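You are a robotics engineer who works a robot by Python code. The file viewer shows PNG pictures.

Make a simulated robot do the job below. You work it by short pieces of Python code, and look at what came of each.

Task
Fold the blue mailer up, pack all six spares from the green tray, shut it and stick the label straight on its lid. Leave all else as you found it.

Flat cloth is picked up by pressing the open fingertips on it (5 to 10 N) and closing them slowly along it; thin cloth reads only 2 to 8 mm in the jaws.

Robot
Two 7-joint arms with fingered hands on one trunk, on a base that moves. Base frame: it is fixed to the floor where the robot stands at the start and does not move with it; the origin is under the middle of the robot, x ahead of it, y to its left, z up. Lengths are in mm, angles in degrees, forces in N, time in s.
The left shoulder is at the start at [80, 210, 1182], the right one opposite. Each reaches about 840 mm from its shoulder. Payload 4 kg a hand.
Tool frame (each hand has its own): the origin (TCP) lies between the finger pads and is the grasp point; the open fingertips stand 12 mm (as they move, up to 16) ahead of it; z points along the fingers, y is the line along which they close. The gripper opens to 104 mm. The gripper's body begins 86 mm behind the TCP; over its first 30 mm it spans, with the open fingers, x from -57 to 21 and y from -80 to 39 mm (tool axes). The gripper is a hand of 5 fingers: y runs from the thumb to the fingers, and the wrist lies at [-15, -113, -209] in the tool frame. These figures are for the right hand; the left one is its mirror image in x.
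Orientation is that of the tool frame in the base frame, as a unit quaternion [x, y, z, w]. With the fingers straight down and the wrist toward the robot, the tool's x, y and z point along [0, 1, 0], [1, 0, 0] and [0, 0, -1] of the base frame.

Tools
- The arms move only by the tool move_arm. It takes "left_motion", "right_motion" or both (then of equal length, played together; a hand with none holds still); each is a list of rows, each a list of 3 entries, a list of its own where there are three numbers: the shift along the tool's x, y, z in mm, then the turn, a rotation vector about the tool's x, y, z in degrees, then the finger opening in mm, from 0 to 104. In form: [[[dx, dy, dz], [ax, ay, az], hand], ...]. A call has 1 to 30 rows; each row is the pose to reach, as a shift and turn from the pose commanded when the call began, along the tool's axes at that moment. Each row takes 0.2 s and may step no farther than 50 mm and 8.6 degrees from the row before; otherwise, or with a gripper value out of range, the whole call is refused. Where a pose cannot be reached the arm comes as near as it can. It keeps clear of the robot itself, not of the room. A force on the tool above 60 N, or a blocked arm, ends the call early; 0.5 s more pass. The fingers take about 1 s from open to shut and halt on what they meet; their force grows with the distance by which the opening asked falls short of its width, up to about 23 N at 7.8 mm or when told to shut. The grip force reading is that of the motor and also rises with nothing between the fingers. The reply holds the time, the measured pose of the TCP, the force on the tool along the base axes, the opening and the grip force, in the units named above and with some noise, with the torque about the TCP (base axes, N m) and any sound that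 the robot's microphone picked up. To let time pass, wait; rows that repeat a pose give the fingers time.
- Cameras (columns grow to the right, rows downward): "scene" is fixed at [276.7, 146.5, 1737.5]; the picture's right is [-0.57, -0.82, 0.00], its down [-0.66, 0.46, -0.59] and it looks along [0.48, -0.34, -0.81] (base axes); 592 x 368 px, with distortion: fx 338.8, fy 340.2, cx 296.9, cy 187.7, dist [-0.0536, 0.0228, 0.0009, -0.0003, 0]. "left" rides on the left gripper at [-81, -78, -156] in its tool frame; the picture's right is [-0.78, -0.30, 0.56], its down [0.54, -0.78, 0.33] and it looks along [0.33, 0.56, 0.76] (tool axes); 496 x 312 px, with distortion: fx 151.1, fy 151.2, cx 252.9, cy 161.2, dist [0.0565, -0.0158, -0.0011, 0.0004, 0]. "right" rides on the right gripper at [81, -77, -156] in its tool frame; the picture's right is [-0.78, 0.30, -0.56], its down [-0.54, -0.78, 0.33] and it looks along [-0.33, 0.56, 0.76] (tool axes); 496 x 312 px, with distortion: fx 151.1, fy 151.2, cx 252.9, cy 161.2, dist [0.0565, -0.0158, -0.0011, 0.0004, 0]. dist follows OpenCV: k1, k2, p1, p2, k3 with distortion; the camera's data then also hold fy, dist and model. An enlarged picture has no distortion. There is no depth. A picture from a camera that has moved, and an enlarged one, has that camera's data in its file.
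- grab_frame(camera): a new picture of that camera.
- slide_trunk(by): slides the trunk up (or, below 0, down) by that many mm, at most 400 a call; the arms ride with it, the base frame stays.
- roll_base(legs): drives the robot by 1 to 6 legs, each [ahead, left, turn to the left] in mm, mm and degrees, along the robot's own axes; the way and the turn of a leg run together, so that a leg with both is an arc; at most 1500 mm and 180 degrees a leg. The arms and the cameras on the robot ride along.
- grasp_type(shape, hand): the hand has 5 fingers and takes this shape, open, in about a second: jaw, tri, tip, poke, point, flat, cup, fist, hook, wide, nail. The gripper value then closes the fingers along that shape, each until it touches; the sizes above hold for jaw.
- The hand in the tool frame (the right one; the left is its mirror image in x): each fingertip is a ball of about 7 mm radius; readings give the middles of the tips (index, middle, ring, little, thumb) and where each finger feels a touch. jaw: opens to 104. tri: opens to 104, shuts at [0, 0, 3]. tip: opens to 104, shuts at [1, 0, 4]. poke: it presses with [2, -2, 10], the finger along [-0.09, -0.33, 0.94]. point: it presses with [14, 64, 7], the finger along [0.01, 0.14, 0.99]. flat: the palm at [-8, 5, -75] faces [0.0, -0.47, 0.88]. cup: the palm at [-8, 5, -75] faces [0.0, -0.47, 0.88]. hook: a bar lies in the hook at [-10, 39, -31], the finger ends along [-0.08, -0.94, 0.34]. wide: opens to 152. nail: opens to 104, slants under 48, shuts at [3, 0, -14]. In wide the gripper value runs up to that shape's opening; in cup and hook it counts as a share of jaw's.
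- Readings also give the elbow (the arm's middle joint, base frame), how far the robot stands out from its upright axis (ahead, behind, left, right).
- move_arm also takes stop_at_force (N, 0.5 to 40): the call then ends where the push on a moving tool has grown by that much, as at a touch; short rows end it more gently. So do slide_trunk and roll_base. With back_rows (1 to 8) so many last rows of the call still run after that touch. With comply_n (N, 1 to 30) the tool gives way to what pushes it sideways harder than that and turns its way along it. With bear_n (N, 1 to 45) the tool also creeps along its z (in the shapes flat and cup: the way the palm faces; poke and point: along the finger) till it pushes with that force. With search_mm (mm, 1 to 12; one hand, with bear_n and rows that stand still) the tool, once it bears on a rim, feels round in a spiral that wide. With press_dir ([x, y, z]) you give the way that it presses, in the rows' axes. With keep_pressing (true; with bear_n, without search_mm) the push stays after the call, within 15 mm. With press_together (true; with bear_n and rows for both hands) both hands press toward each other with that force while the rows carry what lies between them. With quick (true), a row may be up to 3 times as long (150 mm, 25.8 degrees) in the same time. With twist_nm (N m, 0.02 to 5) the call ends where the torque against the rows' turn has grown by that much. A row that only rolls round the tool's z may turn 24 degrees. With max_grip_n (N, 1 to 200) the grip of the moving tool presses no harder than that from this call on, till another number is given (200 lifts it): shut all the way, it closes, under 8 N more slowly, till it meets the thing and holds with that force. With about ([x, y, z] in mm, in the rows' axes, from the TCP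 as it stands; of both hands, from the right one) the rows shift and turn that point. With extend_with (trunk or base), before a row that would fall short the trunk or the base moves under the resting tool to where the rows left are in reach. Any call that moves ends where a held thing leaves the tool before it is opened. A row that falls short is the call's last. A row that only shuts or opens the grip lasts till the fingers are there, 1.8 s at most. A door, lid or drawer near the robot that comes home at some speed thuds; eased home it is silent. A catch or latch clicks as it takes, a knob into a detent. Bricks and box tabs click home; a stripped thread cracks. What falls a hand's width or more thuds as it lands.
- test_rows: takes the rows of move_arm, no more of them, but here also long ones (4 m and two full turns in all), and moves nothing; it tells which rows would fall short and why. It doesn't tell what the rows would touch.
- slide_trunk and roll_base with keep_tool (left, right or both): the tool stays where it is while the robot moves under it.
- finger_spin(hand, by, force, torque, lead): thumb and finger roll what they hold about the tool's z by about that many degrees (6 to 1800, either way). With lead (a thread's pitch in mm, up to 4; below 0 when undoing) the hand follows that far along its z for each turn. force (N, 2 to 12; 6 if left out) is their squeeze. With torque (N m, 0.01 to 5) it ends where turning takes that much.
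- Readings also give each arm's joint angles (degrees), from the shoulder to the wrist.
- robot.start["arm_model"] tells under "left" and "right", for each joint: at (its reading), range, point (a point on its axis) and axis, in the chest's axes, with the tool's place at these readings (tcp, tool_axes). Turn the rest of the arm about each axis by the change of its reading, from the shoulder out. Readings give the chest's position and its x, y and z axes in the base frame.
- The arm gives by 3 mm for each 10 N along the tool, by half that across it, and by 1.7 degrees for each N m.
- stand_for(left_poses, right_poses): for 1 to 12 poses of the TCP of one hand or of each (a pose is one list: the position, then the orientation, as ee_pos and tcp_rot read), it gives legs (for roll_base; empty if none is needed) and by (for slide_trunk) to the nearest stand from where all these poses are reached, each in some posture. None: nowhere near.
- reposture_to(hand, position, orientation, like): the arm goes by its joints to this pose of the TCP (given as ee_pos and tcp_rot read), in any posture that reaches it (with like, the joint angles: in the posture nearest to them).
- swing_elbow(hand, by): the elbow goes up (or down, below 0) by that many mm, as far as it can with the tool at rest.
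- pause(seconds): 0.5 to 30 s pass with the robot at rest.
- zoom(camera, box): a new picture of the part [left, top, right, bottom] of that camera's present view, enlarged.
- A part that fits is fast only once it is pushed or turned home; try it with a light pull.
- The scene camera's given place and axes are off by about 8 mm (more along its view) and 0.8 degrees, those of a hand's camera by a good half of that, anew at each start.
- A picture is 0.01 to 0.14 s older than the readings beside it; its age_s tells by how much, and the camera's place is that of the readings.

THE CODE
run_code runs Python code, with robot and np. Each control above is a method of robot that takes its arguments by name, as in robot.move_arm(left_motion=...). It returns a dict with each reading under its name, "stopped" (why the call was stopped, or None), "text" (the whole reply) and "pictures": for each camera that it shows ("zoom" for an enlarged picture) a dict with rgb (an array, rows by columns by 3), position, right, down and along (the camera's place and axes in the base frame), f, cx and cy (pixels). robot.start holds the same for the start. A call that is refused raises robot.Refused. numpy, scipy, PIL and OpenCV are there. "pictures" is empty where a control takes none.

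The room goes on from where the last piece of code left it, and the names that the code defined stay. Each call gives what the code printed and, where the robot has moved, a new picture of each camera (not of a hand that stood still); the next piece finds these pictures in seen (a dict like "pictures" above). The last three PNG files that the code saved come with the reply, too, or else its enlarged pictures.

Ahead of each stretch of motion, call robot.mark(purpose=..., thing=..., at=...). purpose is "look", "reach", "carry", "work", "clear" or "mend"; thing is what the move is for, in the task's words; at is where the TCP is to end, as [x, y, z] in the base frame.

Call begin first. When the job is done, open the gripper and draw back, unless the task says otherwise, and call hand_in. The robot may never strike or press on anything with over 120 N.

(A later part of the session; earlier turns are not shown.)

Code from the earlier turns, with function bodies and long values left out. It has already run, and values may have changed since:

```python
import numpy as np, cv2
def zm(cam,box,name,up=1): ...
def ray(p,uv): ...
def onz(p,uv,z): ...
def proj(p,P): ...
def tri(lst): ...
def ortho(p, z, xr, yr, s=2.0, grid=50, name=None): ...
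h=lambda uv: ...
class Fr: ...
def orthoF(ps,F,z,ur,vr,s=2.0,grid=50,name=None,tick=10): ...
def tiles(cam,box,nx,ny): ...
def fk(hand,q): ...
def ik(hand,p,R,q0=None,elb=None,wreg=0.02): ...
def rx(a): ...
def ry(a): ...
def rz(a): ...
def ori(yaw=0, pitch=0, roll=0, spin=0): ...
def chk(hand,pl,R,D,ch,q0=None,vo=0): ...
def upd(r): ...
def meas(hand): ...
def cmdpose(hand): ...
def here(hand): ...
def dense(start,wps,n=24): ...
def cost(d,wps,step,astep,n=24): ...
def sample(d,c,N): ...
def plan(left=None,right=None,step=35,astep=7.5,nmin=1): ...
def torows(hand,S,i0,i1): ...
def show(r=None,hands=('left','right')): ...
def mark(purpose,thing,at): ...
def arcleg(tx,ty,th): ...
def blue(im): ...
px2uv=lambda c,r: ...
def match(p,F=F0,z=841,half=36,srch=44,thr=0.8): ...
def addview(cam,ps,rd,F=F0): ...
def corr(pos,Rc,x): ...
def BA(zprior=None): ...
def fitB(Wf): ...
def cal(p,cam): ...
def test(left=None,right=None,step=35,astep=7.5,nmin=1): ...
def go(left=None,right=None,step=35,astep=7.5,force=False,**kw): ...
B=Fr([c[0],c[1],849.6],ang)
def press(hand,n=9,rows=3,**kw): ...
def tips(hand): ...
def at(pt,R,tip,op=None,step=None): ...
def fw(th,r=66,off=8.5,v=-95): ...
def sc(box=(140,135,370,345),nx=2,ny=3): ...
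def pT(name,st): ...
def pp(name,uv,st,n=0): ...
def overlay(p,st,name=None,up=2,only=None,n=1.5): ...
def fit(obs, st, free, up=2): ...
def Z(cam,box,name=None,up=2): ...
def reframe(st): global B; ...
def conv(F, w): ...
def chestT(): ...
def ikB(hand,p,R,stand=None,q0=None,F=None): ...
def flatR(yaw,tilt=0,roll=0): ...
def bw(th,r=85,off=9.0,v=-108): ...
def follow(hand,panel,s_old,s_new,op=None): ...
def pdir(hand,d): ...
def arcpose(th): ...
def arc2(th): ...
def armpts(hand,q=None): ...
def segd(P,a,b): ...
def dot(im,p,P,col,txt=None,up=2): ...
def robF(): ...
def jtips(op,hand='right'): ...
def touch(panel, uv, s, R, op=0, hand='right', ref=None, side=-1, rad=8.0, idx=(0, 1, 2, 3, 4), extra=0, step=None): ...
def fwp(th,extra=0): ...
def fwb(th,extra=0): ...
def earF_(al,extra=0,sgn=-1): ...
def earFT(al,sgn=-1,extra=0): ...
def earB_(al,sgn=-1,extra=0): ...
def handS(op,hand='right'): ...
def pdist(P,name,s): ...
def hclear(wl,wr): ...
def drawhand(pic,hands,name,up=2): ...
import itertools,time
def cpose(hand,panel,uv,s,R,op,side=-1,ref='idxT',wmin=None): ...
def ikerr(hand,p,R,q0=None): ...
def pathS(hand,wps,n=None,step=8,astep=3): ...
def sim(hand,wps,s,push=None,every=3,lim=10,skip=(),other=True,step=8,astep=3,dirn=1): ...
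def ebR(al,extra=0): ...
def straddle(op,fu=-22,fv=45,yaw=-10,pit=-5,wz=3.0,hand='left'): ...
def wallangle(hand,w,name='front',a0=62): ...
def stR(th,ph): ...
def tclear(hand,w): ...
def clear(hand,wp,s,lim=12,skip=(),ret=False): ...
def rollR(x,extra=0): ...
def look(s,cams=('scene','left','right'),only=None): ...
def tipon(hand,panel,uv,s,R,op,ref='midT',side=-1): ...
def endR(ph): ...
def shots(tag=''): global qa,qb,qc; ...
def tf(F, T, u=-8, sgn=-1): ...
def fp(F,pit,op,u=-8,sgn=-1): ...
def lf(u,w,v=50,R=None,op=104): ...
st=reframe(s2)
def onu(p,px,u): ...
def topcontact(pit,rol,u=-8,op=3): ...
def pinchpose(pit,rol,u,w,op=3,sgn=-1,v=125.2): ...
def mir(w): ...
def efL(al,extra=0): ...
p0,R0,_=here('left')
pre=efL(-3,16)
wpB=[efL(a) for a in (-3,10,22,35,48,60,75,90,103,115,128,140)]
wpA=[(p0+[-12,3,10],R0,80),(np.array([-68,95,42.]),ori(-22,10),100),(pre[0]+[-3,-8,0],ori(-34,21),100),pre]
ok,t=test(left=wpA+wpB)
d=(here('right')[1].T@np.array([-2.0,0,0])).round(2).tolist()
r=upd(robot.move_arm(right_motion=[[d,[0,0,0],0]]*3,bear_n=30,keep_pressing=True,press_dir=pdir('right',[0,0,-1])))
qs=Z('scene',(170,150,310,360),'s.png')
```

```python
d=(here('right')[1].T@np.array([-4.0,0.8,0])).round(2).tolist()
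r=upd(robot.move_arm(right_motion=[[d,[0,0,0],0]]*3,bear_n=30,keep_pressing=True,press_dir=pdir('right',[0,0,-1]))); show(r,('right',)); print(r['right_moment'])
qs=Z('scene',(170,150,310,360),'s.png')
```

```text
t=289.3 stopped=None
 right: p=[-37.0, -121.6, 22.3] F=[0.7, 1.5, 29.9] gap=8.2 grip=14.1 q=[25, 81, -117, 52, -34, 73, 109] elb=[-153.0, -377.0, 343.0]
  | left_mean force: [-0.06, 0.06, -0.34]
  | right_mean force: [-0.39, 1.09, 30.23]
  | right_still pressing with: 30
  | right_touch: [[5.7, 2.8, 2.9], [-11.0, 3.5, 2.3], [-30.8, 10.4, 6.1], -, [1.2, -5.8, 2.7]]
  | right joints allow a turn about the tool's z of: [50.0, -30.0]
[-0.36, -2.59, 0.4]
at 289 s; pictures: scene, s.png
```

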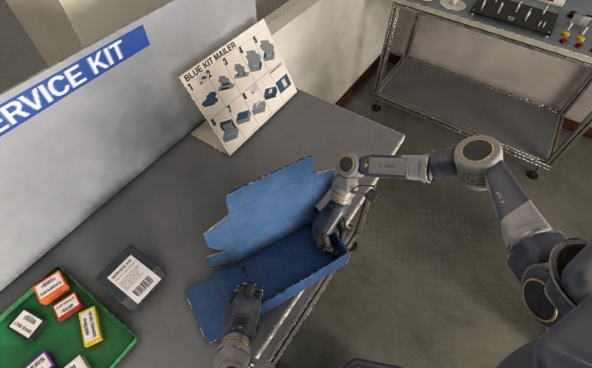

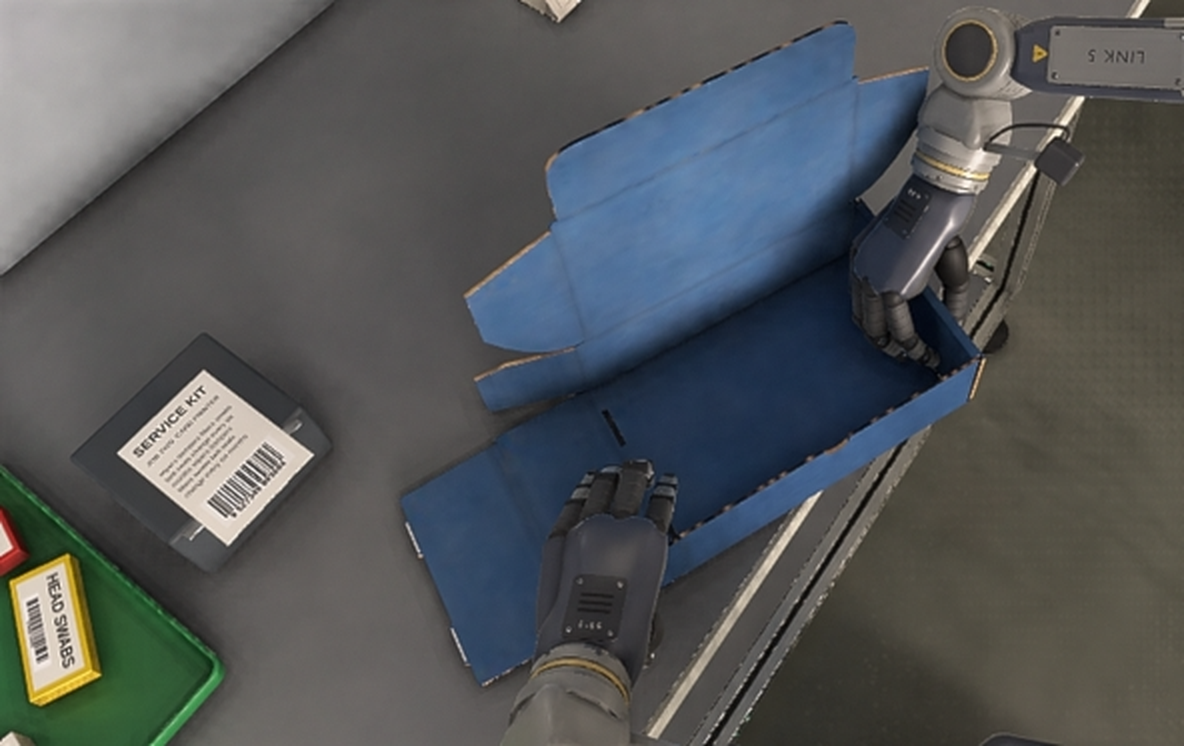

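```python
obs=[(qs,(401,499),'inL',(76,282.7)),(qs,(484,686),'inL',(-76,282.7)),(qs,(972,398),'sideR',(-82.7,-128.5)),(qs,(981,357),'sideR',(-82.7,-203.5)),(qs,(603,410),'base',(60,121.7)),(qs,(623,445),'base',(26.5,121.7)),(qs,(493,411),'ebL',(87.5,202.5)),(qs,(475,381),'ebL',(138.7,202.5)),(qs,(465,296),'flL',(286,183)),(qs,(578,345),'back',(156.4,125)),(qs,(857,78),'lid',(316,-117))]
s2=fit(obs,st,['u','v','yaw','ebL','back','lid']); st=reframe(s2)
wpB=[efL(a) for a in (-3,10,22,35,48,60,75,90,103,115,128,140)]
mark('work','blue mailer: front left ear',wpB[-1][0])
r=go(left=wpB,step=12,astep=5)
P=look(dict(st,efL=140),('left',)); qs=Z('scene',(170,150,310,360),'s.png'); overlay(qs,dict(st,efL=140),'s.png')
```

```text
{'u': 4.2, 'v': -0.3, 'yaw': -1.3, 'ebL': -17.3, 'back': 87.7, 'lid': 1.9} res [1.  0.9 1.6 1.4 2.2 1.8 2.  0.5 1.1 1.8 0.5]
t=293.3 stopped=None
 left: p=[-32.5, 63.7, 28.1] F=[0.2, 0.1, 0.5] gap=23.4 grip=0.1 q=[4, 25, 0, 84, 46, -100, -73] elb=[-321.0, 181.0, 100.0]
 right: p=[-38.5, -122.0, 22.3] F=[-0.3, 2.3, 31.2] gap=8.2 grip=14.2 q=[25, 81, -117, 53, -34, 73, 109] elb=[-148.0, -381.0, 344.0]
  | left_touch: [-, -, -, -, [-5.6, -22.1, 4.3]]
  | right_still pressing with: 30
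  | right_touch: [[7.1, 4.3, 3.1], [-11.2, 3.2, 2.4], [-30.8, 10.5, 6.8], -, [1.3, -5.6, 2.9]]
  | left joints allow a turn about the tool's z of: [130.0, -270.0]
at 294 s; pictures: scene, left, l.png, s.png
```

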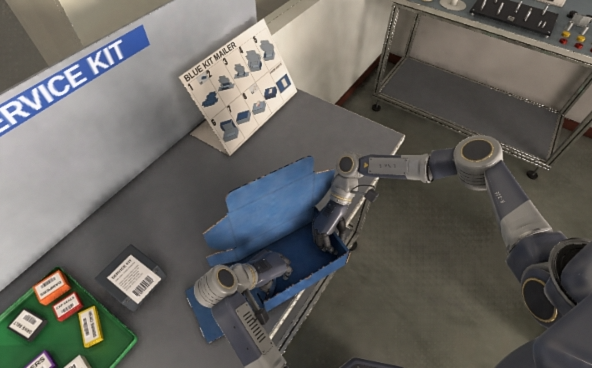

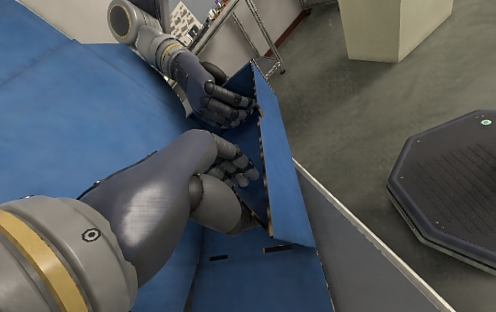

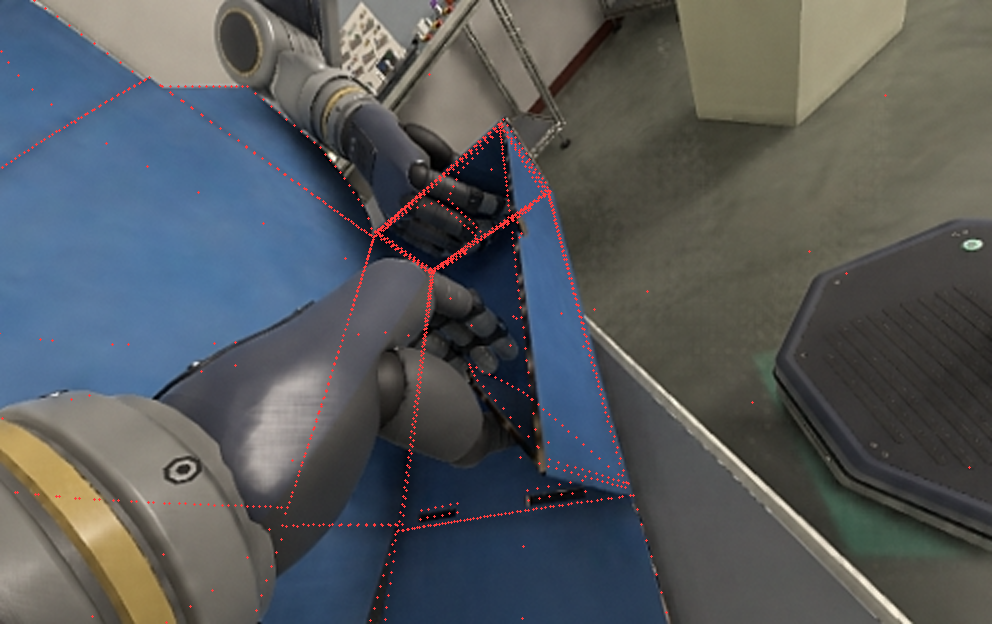

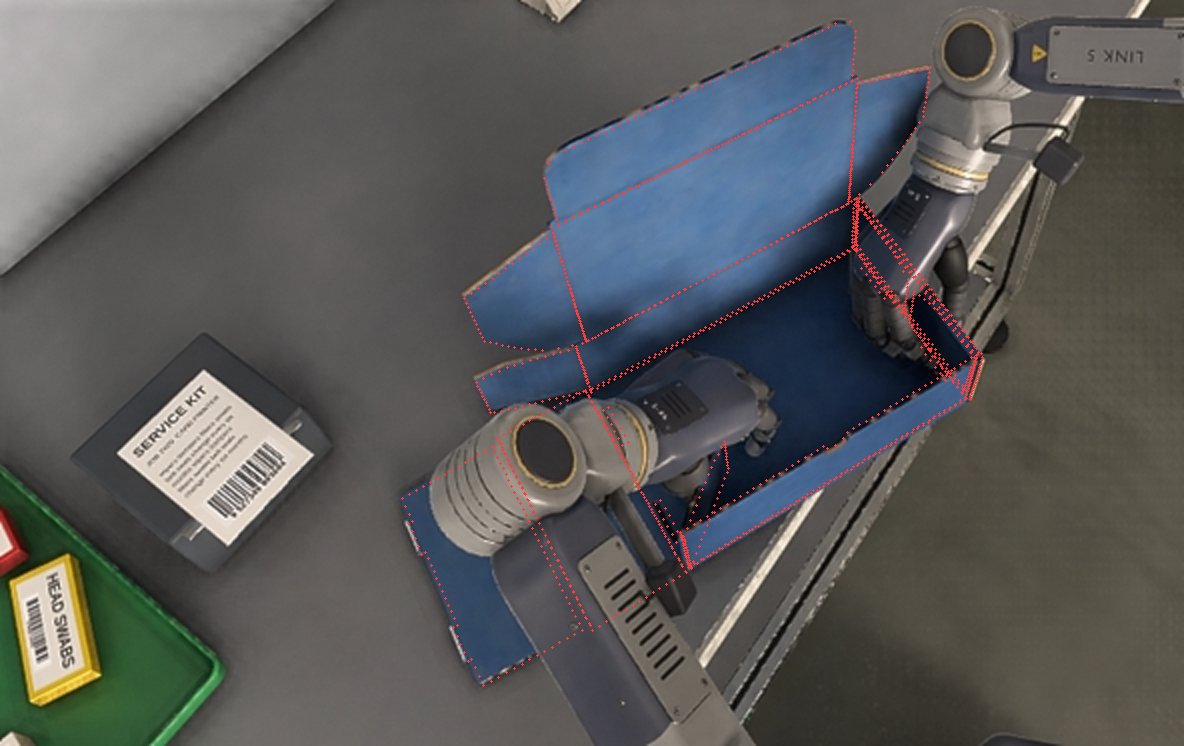

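```python
for px,z in [((332,445),0),((213,572),0),((303,407),50),((204,333),50),((72,456),50),((172,546),50)]:
    print(px,B.l(onz(qs,h(px),849.6+z)).round(0))
def ebL(al,extra=0):
    A=[-20,0,25,50,80,110,138]
    f=lambda v:np.interp(al,A,v)
    s=dict(st,ebL=al,back=89,lid=0)
    R=ori(f([-70,-68,-64,-62,-60,-58,-52]),f([-5,-5,0,9,25,30,28]),-f([8,9,10,10,10,8,2])); op=f([50,50,42,30,10,6,6])
    p,R,op=cpose('left','ebL',(100,186),s,R,op,wmin=9)
    return (p-pT('ebL',s)[0][:,2]*extra,R,op)
pre=ebL(-17,16); print(pre[0])
wpC=[efL(a) for a in (128,115,103,90,78,68)]
q=wpC[-1]
wpD=[(q[0]+[18,25,6],ori(-66,22),84),(np.array([22,215,42.]),ori(-68,12),56),(np.array([62,256,32.]),ori(-70,2,-5),48),(pre[0]+[-4,36,0],pre[1],50),pre]
wpE=[ebL(a) for a in (-17,-5,10,25,38,50,65,80,95,110,124,138)]
s2=sim('left',wpC+wpD+wpE,dict(st,efL=76),push=('ebL',),lim=14,every=3,skip=('spL','inL','sideL','base','table'))
print(test(left=wpC+wpD+wpE)[1])
```

```text
(332, 445) [145. 314.   0.]
(213, 572) [ 98. 418.   0.]
(303, 407) [158. 316.  50.]
(204, 333) [257. 361.  50.]
(72, 456) [208. 469.  50.]
(172, 546) [106. 425.  50.]
[118.23812814 207.99778568  24.31981062]
0 [-27, 69, 28] 30 -17 {'efL': (7.9, 'thb1', [-152.0, 160.0])} 
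3 [-12, 88, 32] 52 -17 {'efL': (-11.5, 'thb2', [-147.0, 177.0])} 
6 [-9, 107, 39] 77 -17 {'efL': (-1.8, 'thbT', [-102.0, 185.0])} 
9 [-2, 126, 45] 85 -17 {} 
12 [10, 146, 48] 82 -17 {'back': (12.8, 'litT', [156.0, 125.0]), 'ebL': (13.3, 'litT', [154.0, 125.0]), 'flL': (12.0, 'litT', [162.0, 128.0])} 
15 [14, 169, 46] 73 -17 {} 
18 [18, 193, 44] 64 -17 {} 
21 [23, 216, 42] 56 -17 {} 
24 [39, 233, 38] 53 -17 {} 
27 [56, 250, 34] 49 -17 {} 
30 [77, 253, 30] 49 -17 {'ebL': (9.6, 'mid1', [139.0, 202.0])} 
33 [100, 247, 26] 49 -17 {'ebL': (2.6, 'idx1', [139.0, 202.0])} 
36 [115, 235, 24] 50 -17 {'ebL': (6.9, 'idxT', [100.0, 202.0])} 
39 [118, 211, 24] 50 -17 {'ebL': (14.0, 'idxT', [100.0, 189.0])} 
42 [99, 214, 25] 50 -12 {'ebL': (0.1, 'idxT', [100.0, 186.0])} 
45 [75, 217, 24] 47 9 {'ebL': (0.3, 'idxT', [99.0, 186.0])} 
48 [53, 209, 22] 40 30 {'ebL': (-0.0, 'idxT', [99.0, 186.0])} 
51 [36, 193, 23] 29 51 {'ebL': (0.1, 'idx1', [117.0, 185.0])} 
54 [27, 174, 25] 18 68 {'ebL': (0.4, 'idx1', [120.0, 186.0])} 
57 [22, 152, 25] 9 86 {'ebL': (0.2, 'idxT', [105.0, 186.0])} 
60 [21, 128, 25] 6 107 {'efL': (4.8, 'thb2', [-108.0, 202.0]), 'ebL': (0.2, 'idxT', [105.0, 186.0])} 
63 [25, 108, 25] 6 129 {'back': (10.8, 'lit1', [132.0, 125.0]), 'efL': (-8.0, 'thb2', [-130.0, 202.0]), 'ebL': (0.0, 'mid1', [118.0, 169.0])} 
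64 [27, 102, 25] 6 136 {'back': (9.4, 'lit1', [133.0, 125.0]), 'efL': (-11.9, 'thb1', [-134.0, 202.0]), 'ebL': (-0.3, 'rng1', [121.0, 154.0]), 'flL': (13.4, 'lit0', [162.0, 127.0])} 
18 rows: every row is in reach
at 294 s; pictures: scene
```

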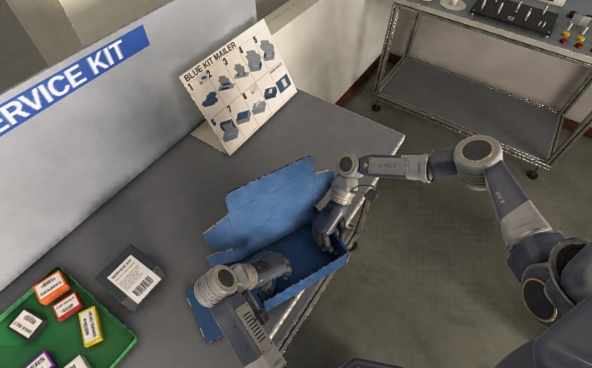

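```python
for al in [110,136]:
    s=dict(st,ebL=al,efL=77,back=89,lid=0); out=[]
    for yaw,pit,rol in itertools.product([-15,-30,-45,-60,-75],[-5,5,15,25],[-10,0,10]):
        w=cpose('left','ebL',(100,190),s,ori(yaw,pit,rol),6,wmin=9)
        cl=clear('left',w,s,25); e=cl.pop('ebL',None); [cl.pop(k,0) for k in ('table','sideL','spL','inL','base')]
        if e is None or e[3]>0: continue
        m=min([v[0] for v in cl.values()]+[25])
        if m<3: continue
        er=ikerr('left',w[0],w[1])
        out.append((er[0]+3*er[1]+0.15*(e[2][0]-81)-0.3*m+0.5*(190-e[2][1]),yaw,pit,rol,e,m,round(er[2])))
    out.sort(key=lambda x:x[0]); print(al,len(out))
    for o in out[:12]: print('  ',o[1:])
```

```text
110 12
   (-75, -5, 10, (0.0, 'mid0', [132.0, 183.0], -1), 7.3, 28)
   (-75, 5, 10, (0.0, 'mid0', [135.0, 183.0], -1), 8.7, 29)
   (-75, 15, 10, (0.0, 'mid0', [141.0, 182.0], -1), 6.8, 30)
   (-75, -5, 0, (0.0, 'mid0', [129.0, 177.0], -1), 7.0, 27)
   (-75, 5, 0, (0.0, 'mid0', [134.0, 176.0], -1), 9.6, 28)
   (-75, 25, 10, (0.1, 'mid0', [146.0, 181.0], -1), 5.1, 30)
   (-60, -5, 10, (0.0, 'mid0', [145.0, 180.0], -1), 4.8, 28)
   (-75, 15, 0, (0.0, 'mid0', [140.0, 176.0], -1), 8.8, 28)
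   (-75, 25, 0, (0.1, 'mid0', [145.0, 175.0], -1), 8.3, 28)
   (-60, -5, 0, (0.0, 'mid0', [130.0, 171.0], -1), 5.0, 28)
   (-75, 25, -10, (0.1, 'mid0', [143.0, 169.0], -1), 5.6, 26)
   (-60, 5, -10, (0.0, 'mid0', [133.0, 166.0], -1), 3.6, 27)
136 20
   (-15, 15, 10, (0.1, 'idx0', [138.0, 195.0], -1), 22.2, 44)
   (-15, 5, 10, (0.0, 'idx0', [133.0, 192.0], -1), 22.1, 45)
   (-15, 25, 10, (0.1, 'idx0', [141.0, 198.0], -1), 13.0, 44)
   (-15, 25, 0, (0.1, 'idx1', [118.0, 191.0], -1), 12.4, 45)
   (-30, 15, 10, (0.1, 'idx0', [138.0, 197.0], -1), 9.3, 46)
   (-15, -5, 10, (0.0, 'idx0', [142.0, 192.0], -1), 19.4, 32)
   (-30, 25, 10, (0.1, 'idx1', [137.0, 198.0], -1), 6.4, 46)
   (-15, 15, 0, (0.1, 'idx0', [140.0, 190.0], -1), 14.7, 46)
   (-15, 5, 0, (0.0, 'idx0', [135.0, 186.0], -1), 15.7, 44)
   (-15, -5, 0, (0.0, 'idx0', [131.0, 183.0], -1), 16.6, 32)
   (-15, 5, -10, (0.1, 'idx0', [136.0, 181.0], -1), 9.6, 42)
   (-15, 15, -10, (0.1, 'idx0', [141.0, 184.0], -1), 7.1, 49)
at 294 s; pictures: none, as the robot has not moved
```

```python
def ebL(al,extra=0):
    A=[-20,0,25,50,80,110,135]
    f=lambda v:np.interp(al,A,v)
    s=dict(st,ebL=al,back=89,lid=0)
    R=ori(f([-70,-68,-64,-64,-68,-68,-54]),f([-5,-5,0,9,18,14,8]),f([-8,-9,-10,-8,0,8,12])); op=f([50,50,42,30,10,6,6])
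    p,R,op=cpose('left','ebL',(100,f([186,186,186,186,188,194,198])),s,R,op,wmin=9)
    return (p-pT('ebL',s)[0][:,2]*extra,R,op)
pre=ebL(-17,16)
wpD=[(q[0]+[16,25,6],ori(-66,22),84),(np.array([22,218,42.]),ori(-68,12),56),(np.array([62,264,32.]),ori(-70,2,-5),46),(pre[0]+[-2,48,0],pre[1],48),pre]
wpE=[ebL(a) for a in (-17,-5,10,25,38,50,65,80,95,110,123,135)]
s2=sim('left',wpC+wpD+wpE,dict(st,efL=76),push=('ebL',),lim=14,every=2,skip=('spL','inL','sideL','base','table'))
print(test(left=wpC+wpD+wpE)[1])
```

```text
0 [-27, 69, 28] 30 -17 {'efL': (7.9, 'thb1', [-152.0, 160.0])} 
2 [-16, 81, 30] 42 -17 {'efL': (-4.9, 'thb1', [-151.0, 173.0])} 
4 [-10, 95, 35] 62 -17 {'efL': (-10.3, 'thb2', [-120.0, 182.0])} 
6 [-9, 107, 39] 77 -17 {'efL': (-1.8, 'thbT', [-102.0, 185.0])} 
8 [-6, 119, 44] 85 -17 {'efL': (12.3, 'thbT', [-103.0, 187.0])} 
10 [2, 133, 47] 84 -17 {} 
12 [8, 147, 48] 81 -17 {'flL': (13.8, 'litT', [163.0, 129.0])} 
14 [11, 163, 47] 76 -17 {} 
16 [14, 178, 45] 70 -17 {} 
18 [17, 194, 44] 65 -17 {} 
20 [20, 209, 43] 59 -17 {} 
22 [27, 223, 41] 55 -17 {} 
24 [37, 235, 38] 52 -17 {} 
26 [47, 247, 36] 50 -17 {} 
28 [58, 259, 33] 47 -17 {} 
30 [71, 263, 31] 46 -17 {} 
32 [87, 260, 28] 47 -17 {} 
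34 [102, 258, 26] 47 -17 {'ebL': (13.9, 'idx0', [139.0, 202.0])} 
36 [116, 254, 24] 48 -17 {} 
38 [117, 238, 24] 49 -17 {'ebL': (9.5, 'idx2', [108.0, 202.0])} 
40 [118, 222, 24] 49 -17 {'ebL': (10.3, 'idxT', [100.0, 200.0])} 
42 [117, 209, 24] 50 -17 {'ebL': (13.5, 'idxT', [100.0, 186.0])} 
44 [101, 213, 25] 50 -15 {'ebL': (-0.2, 'idxT', [100.0, 186.0])} 
46 [86, 217, 24] 49 -1 {'ebL': (0.2, 'idxT', [100.0, 185.0])} 
48 [70, 216, 23] 46 13 {'ebL': (-0.1, 'idxT', [99.0, 186.0])} 
50 [55, 210, 22] 41 28 {'ebL': (0.4, 'idxT', [99.0, 186.0])} 
52 [43, 201, 22] 34 43 {'ebL': (0.1, 'idx1', [116.0, 184.0])} 
54 [33, 188, 23] 25 58 {'ebL': (0.2, 'idx0', [142.0, 185.0])} 
56 [27, 173, 24] 16 72 {'ebL': (0.2, 'idx0', [142.0, 188.0])} 
58 [21, 159, 23] 9 85 {'efL': (13.3, 'idx1', [-139.0, 202.0]), 'ebL': (0.4, 'idx0', [140.0, 192.0])} 
60 [14, 144, 23] 8 98 {'efL': (10.0, 'thb3', [-102.0, 202.0]), 'ebL': (0.1, 'mid0', [140.0, 179.0])} 
62 [10, 130, 22] 6 112 {'efL': (-3.2, 'thb3', [-109.0, 202.0]), 'ebL': (0.4, 'mid0', [139.0, 185.0])} 
64 [9, 120, 22] 6 121 {'efL': (-10.6, 'thb2', [-123.0, 197.0]), 'ebL': (-0.2, 'mid0', [138.0, 188.0])} 
66 [9, 109, 22] 6 130 {'efL': (-9.9, 'thb1', [-150.0, 178.0]), 'ebL': (-0.3, 'mid0', [137.0, 192.0])} 
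67 [10, 103, 21] 6 135 {'efL': (-2.7, 'thb1', [-151.0, 177.0]), 'ebL': (0.5, 'mid0', [136.0, 194.0])} 
19 rows: every row is in reach
at 294 s; pictures: scene
```

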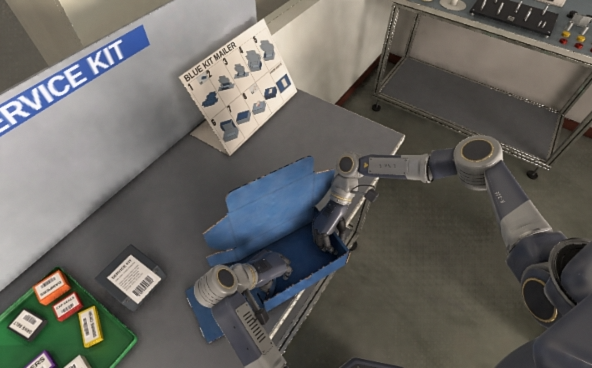

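```python
def ebL(al,extra=0):
    A=[-20,0,25,50,80,110,135]
    f=lambda v:np.interp(al,A,v)
    s=dict(st,ebL=al,back=89,lid=0)
    R=ori(f([-70,-68,-64,-64,-68,-68,-56]),f([-5,-5,0,9,18,14,8]),f([-8,-9,-10,-8,0,8,11])); op=f([50,50,42,30,10,6,6])
    p,R,op=cpose('left','ebL',(100,f([186,186,186,186,186,190,191])),s,R,op,wmin=9)
    return (p-pT('ebL',s)[0][:,2]*extra,R,op)
mark('clear','blue mailer: front left ear',wpC[-1][0])
r=go(left=wpC,step=9,astep=4,quiet=True)
mark('reach','blue mailer: back left ear',pre[0])
r=go(left=wpD,step=20,astep=6)
P=look(dict(st,efL=76),('left',)); qs=Z('scene',(170,150,310,360),'s.png'); overlay(qs,dict(st,efL=76),'s.png')
```

```text
Traceback (most recent call last):
  File "code136", line 11, in <module>
    r=go(left=wpD,step=20,astep=6)
  File "code15", line 12, in go
    if not ok and not force: raise RuntimeError(t)
                             ^^^^^^^^^^^^^^^^^^^^^
RuntimeError: 14 rows: left hand would fall short: row 12 (row 12: joint 4 at its end (1 is at the shoulder); short by 4.0 mm and 0.0 degrees; another posture of the arm reaches the last pose; with extend_with the robot looks for a place from which the rows are in reach)
at 295 s; pictures: scene, left
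```

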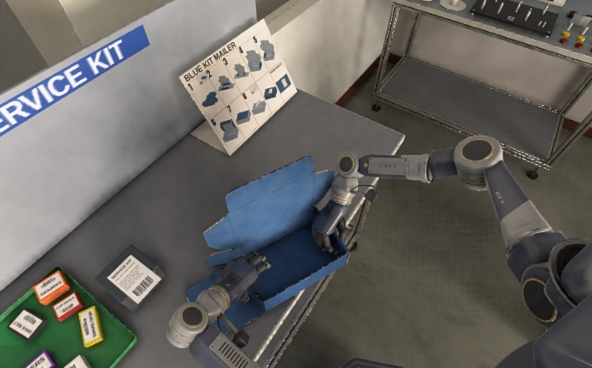

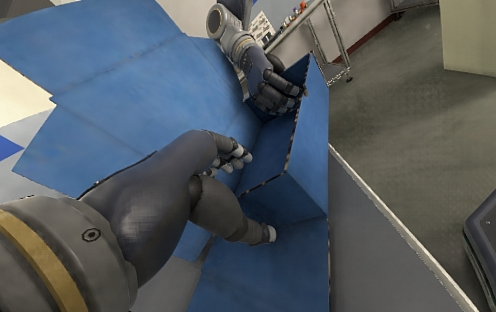

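```python
show()
def ebL(al,extra=0):
    A=[-20,0,25,50,80,110,135]
    f=lambda v:np.interp(al,A,v)
    s=dict(st,ebL=al,back=89,lid=0)
    R=ori(f([-62,-62,-62,-64,-68,-68,-56]),f([0,0,2,9,18,14,8]),f([-5,-7,-9,-8,0,8,11])); op=f([54,52,42,30,10,6,6])
    p,R,op=cpose('left','ebL',(100,f([186,186,186,186,186,190,191])),s,R,op,wmin=9)
    return (p-pT('ebL',s)[0][:,2]*extra,R,op)
pre=ebL(-17,15)
wpD=[(q[0]+[16,25,6],ori(-66,22),84),(np.array([22,218,42.]),ori(-64,12),56),(np.array([60,264,32.]),ori(-60,6,-2),46),(pre[0]+[0,46,0],ori(-58,4,-2),50),pre]
wpE=[ebL(a) for a in (-17,-5,10,25,38,50,65,80,95,110,123,135)]
s2=sim('left',wpD+wpE[:6],dict(st,efL=76),push=('ebL',),lim=16,every=2,skip=('spL','inL','sideL','base','table'))
print(test(left=wpD,step=20,astep=6)[1]); print(test(left=wpD+wpE,step=18,astep=6)[1])
```

```text
t=295.4 stopped=None
 left: p=[-9.8, 115.6, 44.1] F=[-0.2, -0.6, -0.1] gap=85.4 grip=0.0 q=[10, 21, 9, 84, 56, -94, -75] elb=[-338.0, 185.0, 96.0]
 right: p=[-38.5, -121.9, 22.4] F=[0.2, 1.9, 29.4] gap=8.2 grip=13.6 q=[25, 81, -117, 52, -34, 73, 109] elb=[-145.0, -383.0, 343.0]
  | right_still pressing with: 30
  | right_touch: [[6.6, 4.7, 3.0], [-11.1, 2.9, 1.5], [-30.7, 10.4, 6.0], -, [0.5, -6.0, 3.4]]
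  | left joints allow a turn about the tool's z of: [130.0, -160.0]
0 [-5, 122, 45] 85 -17 {'efL': (14.5, 'thbT', [-105.0, 189.0])} 
2 [3, 135, 48] 84 -17 {} 
4 [8, 150, 48] 80 -17 {'back': (14.9, 'litT', [156.0, 125.0]), 'ebL': (15.3, 'litT', [154.0, 126.0]), 'flL': (13.5, 'litT', [164.0, 132.0])} 
6 [12, 165, 46] 75 -17 {'flL': (14.6, 'lit1', [177.0, 149.0])} 
8 [15, 181, 45] 69 -17 {} 
10 [18, 196, 44] 64 -17 {} 
12 [21, 212, 42] 58 -17 {} 
14 [28, 225, 40] 54 -17 {} 
16 [38, 238, 38] 52 -17 {} 
18 [48, 250, 35] 49 -17 {} 
20 [58, 262, 33] 47 -17 {} 
22 [72, 262, 29] 47 -17 {} 
24 [88, 259, 26] 48 -17 {} 
26 [103, 256, 23] 49 -17 {} 
28 [114, 250, 21] 50 -17 {} 
30 [114, 234, 21] 52 -17 {'ebL': (9.3, 'idx0', [139.0, 202.0])} 
32 [114, 218, 21] 53 -17 {'ebL': (10.8, 'idx0', [142.0, 195.0])} 
34 [108, 211, 21] 54 -17 {'ebL': (6.1, 'idx0', [146.0, 187.0])} 
36 [92, 215, 21] 53 -9 {'ebL': (0.4, 'idx0', [146.0, 187.0])} 
38 [77, 217, 21] 50 5 {'ebL': (0.2, 'idx0', [146.0, 187.0])} 
40 [62, 214, 21] 44 20 {'ebL': (-0.3, 'idxT', [99.0, 186.0])} 
42 [48, 206, 22] 37 36 {'ebL': (0.3, 'idx1', [115.0, 184.0])} 
44 [37, 194, 23] 30 51 {'ebL': (0.2, 'idx1', [117.0, 185.0])} 
14 rows: every row is in reach
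26 rows: every row is in reach
at 295 s; pictures: scene
```

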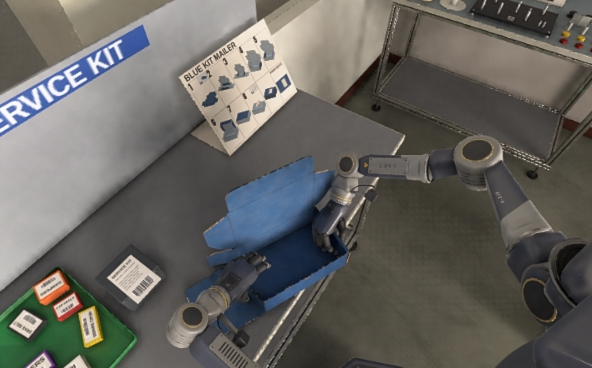

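```python
import inspect
print(st)
print(show())
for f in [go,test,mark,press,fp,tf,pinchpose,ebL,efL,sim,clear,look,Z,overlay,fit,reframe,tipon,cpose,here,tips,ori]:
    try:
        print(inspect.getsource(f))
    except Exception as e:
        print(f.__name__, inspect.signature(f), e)
print(wpD); print(wpE)
Z('scene',(170,150,310,360),'a.png')
```

```text
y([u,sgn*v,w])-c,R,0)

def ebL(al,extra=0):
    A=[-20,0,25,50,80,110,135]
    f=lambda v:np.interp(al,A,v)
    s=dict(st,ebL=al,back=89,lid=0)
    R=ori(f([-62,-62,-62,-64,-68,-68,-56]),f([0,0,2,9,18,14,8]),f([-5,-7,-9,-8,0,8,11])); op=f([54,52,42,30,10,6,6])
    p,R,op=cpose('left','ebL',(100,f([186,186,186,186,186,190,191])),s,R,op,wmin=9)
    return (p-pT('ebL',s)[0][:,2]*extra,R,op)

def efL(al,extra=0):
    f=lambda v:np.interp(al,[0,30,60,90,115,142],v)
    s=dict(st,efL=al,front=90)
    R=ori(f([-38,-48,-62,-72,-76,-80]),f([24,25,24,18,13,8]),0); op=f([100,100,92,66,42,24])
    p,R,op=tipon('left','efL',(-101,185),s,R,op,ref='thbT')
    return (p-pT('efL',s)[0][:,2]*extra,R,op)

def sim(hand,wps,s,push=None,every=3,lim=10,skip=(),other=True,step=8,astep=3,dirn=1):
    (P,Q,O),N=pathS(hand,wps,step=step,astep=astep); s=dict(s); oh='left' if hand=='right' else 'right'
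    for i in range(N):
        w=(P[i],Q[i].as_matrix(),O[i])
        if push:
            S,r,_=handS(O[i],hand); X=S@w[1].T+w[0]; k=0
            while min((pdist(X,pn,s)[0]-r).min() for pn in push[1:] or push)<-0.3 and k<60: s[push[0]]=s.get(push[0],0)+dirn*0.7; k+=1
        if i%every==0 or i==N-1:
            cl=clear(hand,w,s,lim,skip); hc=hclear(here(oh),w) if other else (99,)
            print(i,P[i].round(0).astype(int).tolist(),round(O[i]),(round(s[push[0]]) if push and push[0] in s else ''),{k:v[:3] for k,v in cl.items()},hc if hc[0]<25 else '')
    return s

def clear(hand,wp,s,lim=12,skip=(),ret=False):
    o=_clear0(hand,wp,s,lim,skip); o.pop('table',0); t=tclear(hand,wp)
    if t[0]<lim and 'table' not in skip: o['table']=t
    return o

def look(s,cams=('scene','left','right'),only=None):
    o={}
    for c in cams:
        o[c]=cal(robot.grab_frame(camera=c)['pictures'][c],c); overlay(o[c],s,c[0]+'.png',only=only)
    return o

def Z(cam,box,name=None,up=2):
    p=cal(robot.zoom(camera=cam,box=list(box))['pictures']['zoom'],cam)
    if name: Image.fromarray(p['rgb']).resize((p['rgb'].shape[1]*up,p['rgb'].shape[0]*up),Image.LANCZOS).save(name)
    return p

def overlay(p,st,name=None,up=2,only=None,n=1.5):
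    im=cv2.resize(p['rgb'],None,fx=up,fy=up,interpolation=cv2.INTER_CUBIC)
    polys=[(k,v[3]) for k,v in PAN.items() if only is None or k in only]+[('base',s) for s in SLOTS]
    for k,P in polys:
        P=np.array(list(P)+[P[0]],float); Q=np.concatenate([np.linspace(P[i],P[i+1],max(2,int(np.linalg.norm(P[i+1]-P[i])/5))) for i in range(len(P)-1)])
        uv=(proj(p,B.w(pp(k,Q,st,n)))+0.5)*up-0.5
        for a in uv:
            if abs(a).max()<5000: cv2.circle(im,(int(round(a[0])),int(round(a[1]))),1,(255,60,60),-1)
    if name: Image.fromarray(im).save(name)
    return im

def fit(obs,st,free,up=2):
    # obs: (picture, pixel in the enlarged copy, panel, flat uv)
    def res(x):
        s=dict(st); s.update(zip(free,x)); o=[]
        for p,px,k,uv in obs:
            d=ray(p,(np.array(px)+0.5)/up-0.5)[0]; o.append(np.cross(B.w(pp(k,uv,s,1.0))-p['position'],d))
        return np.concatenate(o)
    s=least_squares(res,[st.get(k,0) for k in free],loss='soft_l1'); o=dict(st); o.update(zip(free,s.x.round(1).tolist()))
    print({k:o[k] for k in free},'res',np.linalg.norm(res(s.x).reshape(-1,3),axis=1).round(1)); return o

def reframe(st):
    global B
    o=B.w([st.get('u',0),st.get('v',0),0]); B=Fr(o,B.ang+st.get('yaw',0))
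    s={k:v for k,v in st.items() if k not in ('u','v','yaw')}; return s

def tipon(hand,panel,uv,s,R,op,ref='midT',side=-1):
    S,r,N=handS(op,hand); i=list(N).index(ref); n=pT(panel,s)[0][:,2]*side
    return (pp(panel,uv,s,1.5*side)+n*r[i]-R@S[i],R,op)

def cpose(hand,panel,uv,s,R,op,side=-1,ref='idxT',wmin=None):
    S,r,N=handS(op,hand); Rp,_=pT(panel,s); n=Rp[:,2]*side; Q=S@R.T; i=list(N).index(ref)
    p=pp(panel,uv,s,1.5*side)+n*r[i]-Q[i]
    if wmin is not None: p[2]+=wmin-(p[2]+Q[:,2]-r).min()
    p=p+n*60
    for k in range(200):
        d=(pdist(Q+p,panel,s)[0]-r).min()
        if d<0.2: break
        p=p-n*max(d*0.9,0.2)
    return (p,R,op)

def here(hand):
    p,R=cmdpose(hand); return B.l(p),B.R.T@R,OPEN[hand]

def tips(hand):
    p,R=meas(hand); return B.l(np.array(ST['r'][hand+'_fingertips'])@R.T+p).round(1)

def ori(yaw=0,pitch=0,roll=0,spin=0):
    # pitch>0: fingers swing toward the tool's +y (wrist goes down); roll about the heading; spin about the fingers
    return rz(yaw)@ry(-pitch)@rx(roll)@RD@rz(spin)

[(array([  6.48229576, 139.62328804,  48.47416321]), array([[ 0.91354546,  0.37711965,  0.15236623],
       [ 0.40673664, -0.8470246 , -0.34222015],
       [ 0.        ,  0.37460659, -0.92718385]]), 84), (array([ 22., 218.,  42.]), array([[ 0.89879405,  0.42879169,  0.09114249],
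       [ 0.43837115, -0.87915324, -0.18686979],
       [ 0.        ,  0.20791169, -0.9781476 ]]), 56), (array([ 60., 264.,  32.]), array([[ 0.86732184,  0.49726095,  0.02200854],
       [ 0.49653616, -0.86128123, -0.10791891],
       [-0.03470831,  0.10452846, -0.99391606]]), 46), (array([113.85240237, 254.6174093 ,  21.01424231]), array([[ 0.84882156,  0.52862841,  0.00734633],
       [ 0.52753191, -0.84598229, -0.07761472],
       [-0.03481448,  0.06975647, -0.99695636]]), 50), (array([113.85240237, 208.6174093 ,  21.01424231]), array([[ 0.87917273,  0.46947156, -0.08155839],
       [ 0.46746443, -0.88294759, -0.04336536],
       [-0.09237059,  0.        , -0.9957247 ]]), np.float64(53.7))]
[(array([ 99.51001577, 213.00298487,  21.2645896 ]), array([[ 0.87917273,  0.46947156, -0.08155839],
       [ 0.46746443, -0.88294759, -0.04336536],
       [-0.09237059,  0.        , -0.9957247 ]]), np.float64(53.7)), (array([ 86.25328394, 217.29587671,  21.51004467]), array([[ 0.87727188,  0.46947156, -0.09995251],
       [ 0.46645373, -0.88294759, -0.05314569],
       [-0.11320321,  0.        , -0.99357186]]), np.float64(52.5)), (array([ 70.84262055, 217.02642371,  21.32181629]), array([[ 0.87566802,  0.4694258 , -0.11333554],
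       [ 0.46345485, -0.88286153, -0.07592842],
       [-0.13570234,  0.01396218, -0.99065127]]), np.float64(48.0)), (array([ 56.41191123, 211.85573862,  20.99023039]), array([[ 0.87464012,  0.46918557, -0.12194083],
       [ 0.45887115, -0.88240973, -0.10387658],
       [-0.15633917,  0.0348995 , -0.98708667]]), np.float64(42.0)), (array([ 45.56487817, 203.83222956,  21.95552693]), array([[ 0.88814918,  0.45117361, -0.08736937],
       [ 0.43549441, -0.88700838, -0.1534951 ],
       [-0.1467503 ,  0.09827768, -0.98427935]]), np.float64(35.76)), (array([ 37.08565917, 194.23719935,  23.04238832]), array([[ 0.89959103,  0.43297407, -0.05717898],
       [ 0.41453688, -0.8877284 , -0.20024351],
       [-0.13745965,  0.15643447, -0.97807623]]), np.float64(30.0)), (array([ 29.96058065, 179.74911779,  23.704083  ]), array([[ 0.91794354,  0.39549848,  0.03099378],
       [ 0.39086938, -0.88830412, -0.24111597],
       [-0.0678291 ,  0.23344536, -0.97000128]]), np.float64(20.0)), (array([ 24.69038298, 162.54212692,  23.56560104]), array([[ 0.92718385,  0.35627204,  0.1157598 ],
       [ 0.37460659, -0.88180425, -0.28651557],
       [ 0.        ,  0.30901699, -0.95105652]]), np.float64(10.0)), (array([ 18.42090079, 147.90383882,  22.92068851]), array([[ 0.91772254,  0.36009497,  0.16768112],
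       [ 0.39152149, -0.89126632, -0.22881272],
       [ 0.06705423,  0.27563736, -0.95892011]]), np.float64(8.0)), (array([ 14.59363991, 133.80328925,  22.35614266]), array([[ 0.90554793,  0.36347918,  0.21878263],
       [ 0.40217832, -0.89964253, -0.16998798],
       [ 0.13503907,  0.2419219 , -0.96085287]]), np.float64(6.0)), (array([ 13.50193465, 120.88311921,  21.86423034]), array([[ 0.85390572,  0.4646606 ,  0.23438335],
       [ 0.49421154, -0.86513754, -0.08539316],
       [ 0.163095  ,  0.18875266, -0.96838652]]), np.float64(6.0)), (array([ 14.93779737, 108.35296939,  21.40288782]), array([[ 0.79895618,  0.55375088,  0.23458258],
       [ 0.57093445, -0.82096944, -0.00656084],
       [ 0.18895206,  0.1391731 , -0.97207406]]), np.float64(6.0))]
at 295 s; pictures: a.png
```

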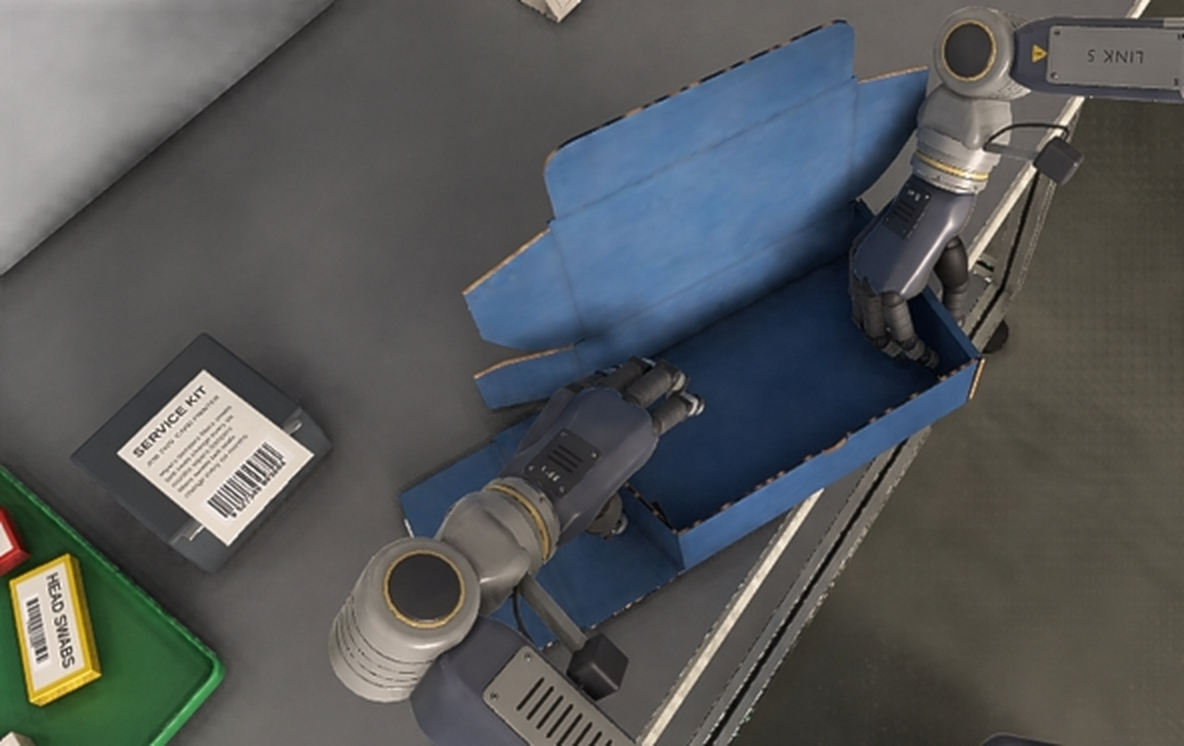

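```python
st['efL']=80
p=Z('scene',(170,150,310,360))
overlay(p,st,'a.png')
o=look(st,('left','right'))
s2=sim('left',wpD,st,every=4,lim=8)
```

```text
0 [-5, 122, 45] 85  {} 
4 [9, 150, 48] 80  {} 
8 [15, 181, 45] 69  {} 
12 [21, 213, 42] 58  {} 
16 [39, 238, 38] 52  {} 
20 [59, 262, 32] 46  {} 
24 [89, 259, 26] 48  {} 
28 [114, 249, 21] 50  {} 
32 [114, 217, 21] 53  {} 
33 [114, 209, 21] 54  {}
at 295 s; pictures: a.png, l.png, r.png
```

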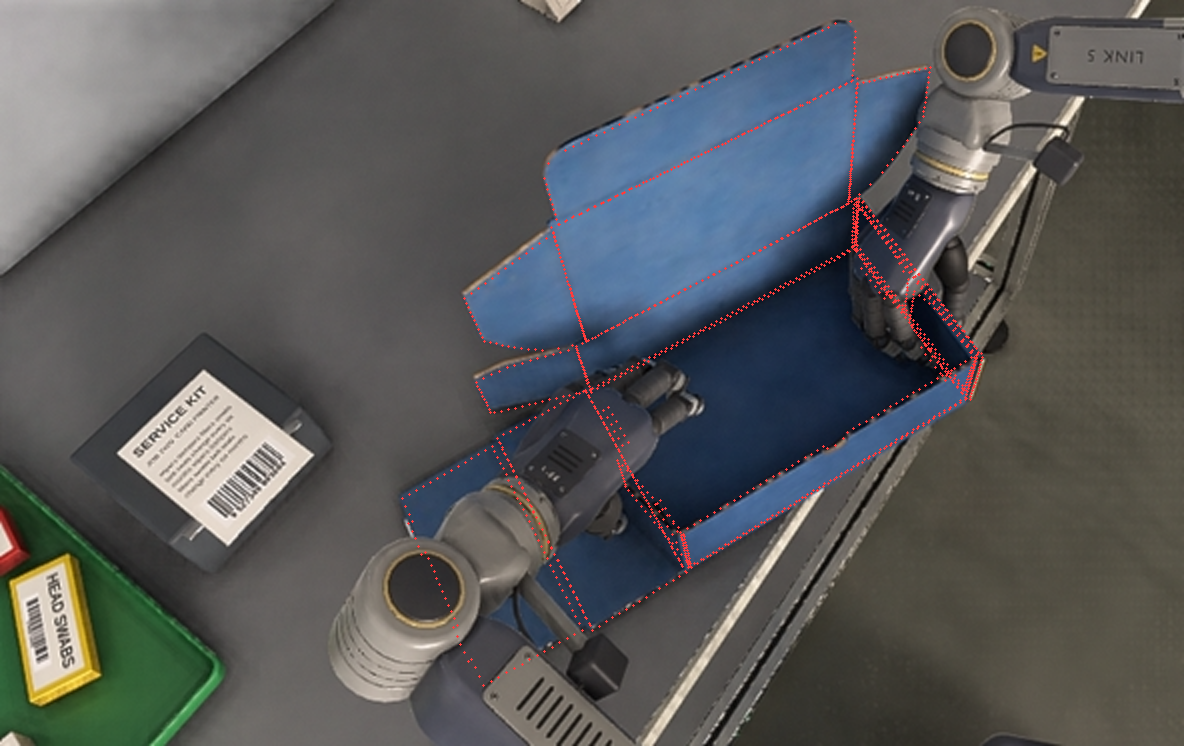

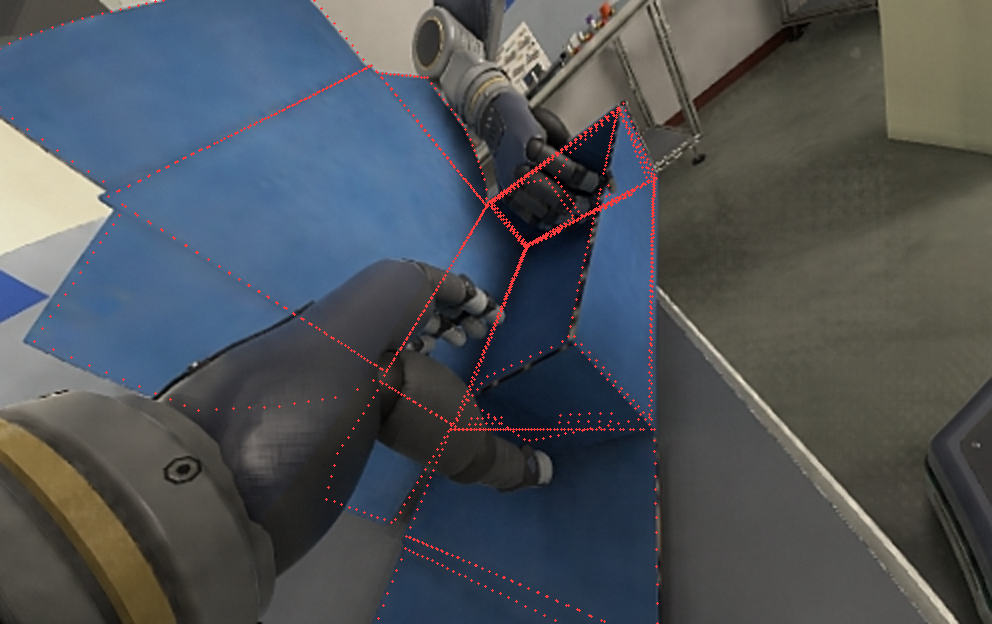

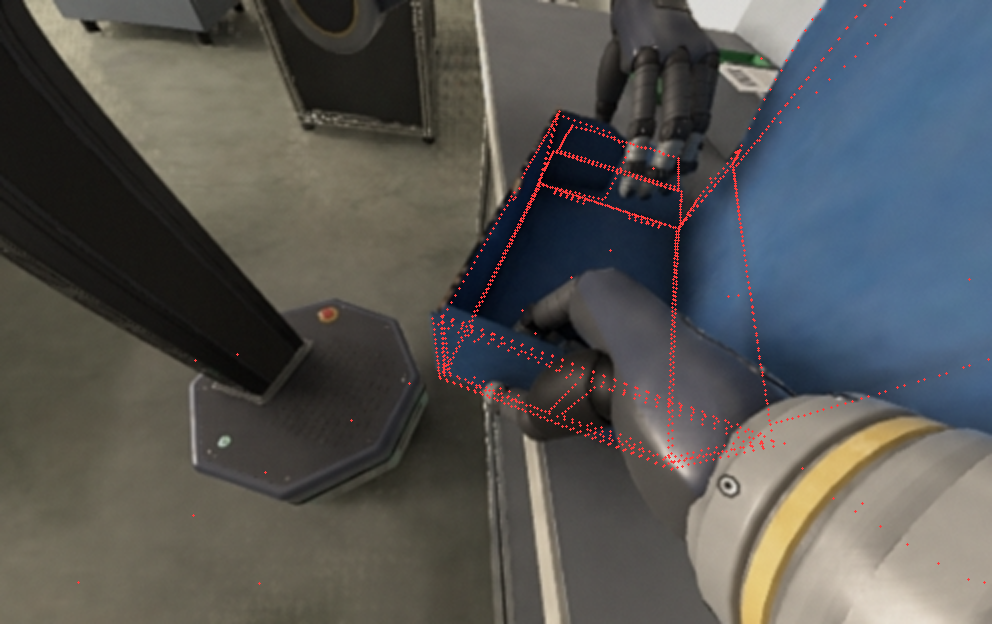

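```python
mark('reach','blue mailer back-left ear',wpD[-1][0]); r=go(left=wpD,step=20,astep=6)
o=look(st,('scene','left'))
p=Z('scene',(170,150,310,360)); _=overlay(p,st,'a.png')
```

```text
t=298.7 stopped=None
 left: p=[116.4, 208.8, 19.2] F=[0.2, -0.9, -0.3] gap=53.3 grip=0.0 q=[14, 58, 1, 31, 36, -88, -78] elb=[-194.0, 236.0, 205.0]
 right: p=[-38.4, -120.6, 22.4] F=[0.7, 1.1, 30.1] gap=8.2 grip=13.8 q=[25, 81, -117, 53, -34, 73, 109] elb=[-146.0, -382.0, 341.0]
  | right_still pressing with: 30
  | right_touch: [[6.8, 3.8, 3.7], [-10.7, 3.0, 2.3], [-31.6, 10.1, 6.7], -, [1.0, -6.3, 3.1]]
  | left joints allow a turn about the tool's z of: [10.0, -160.0]
at 299 s; pictures: scene, left, s.png, l.png, a.png
```

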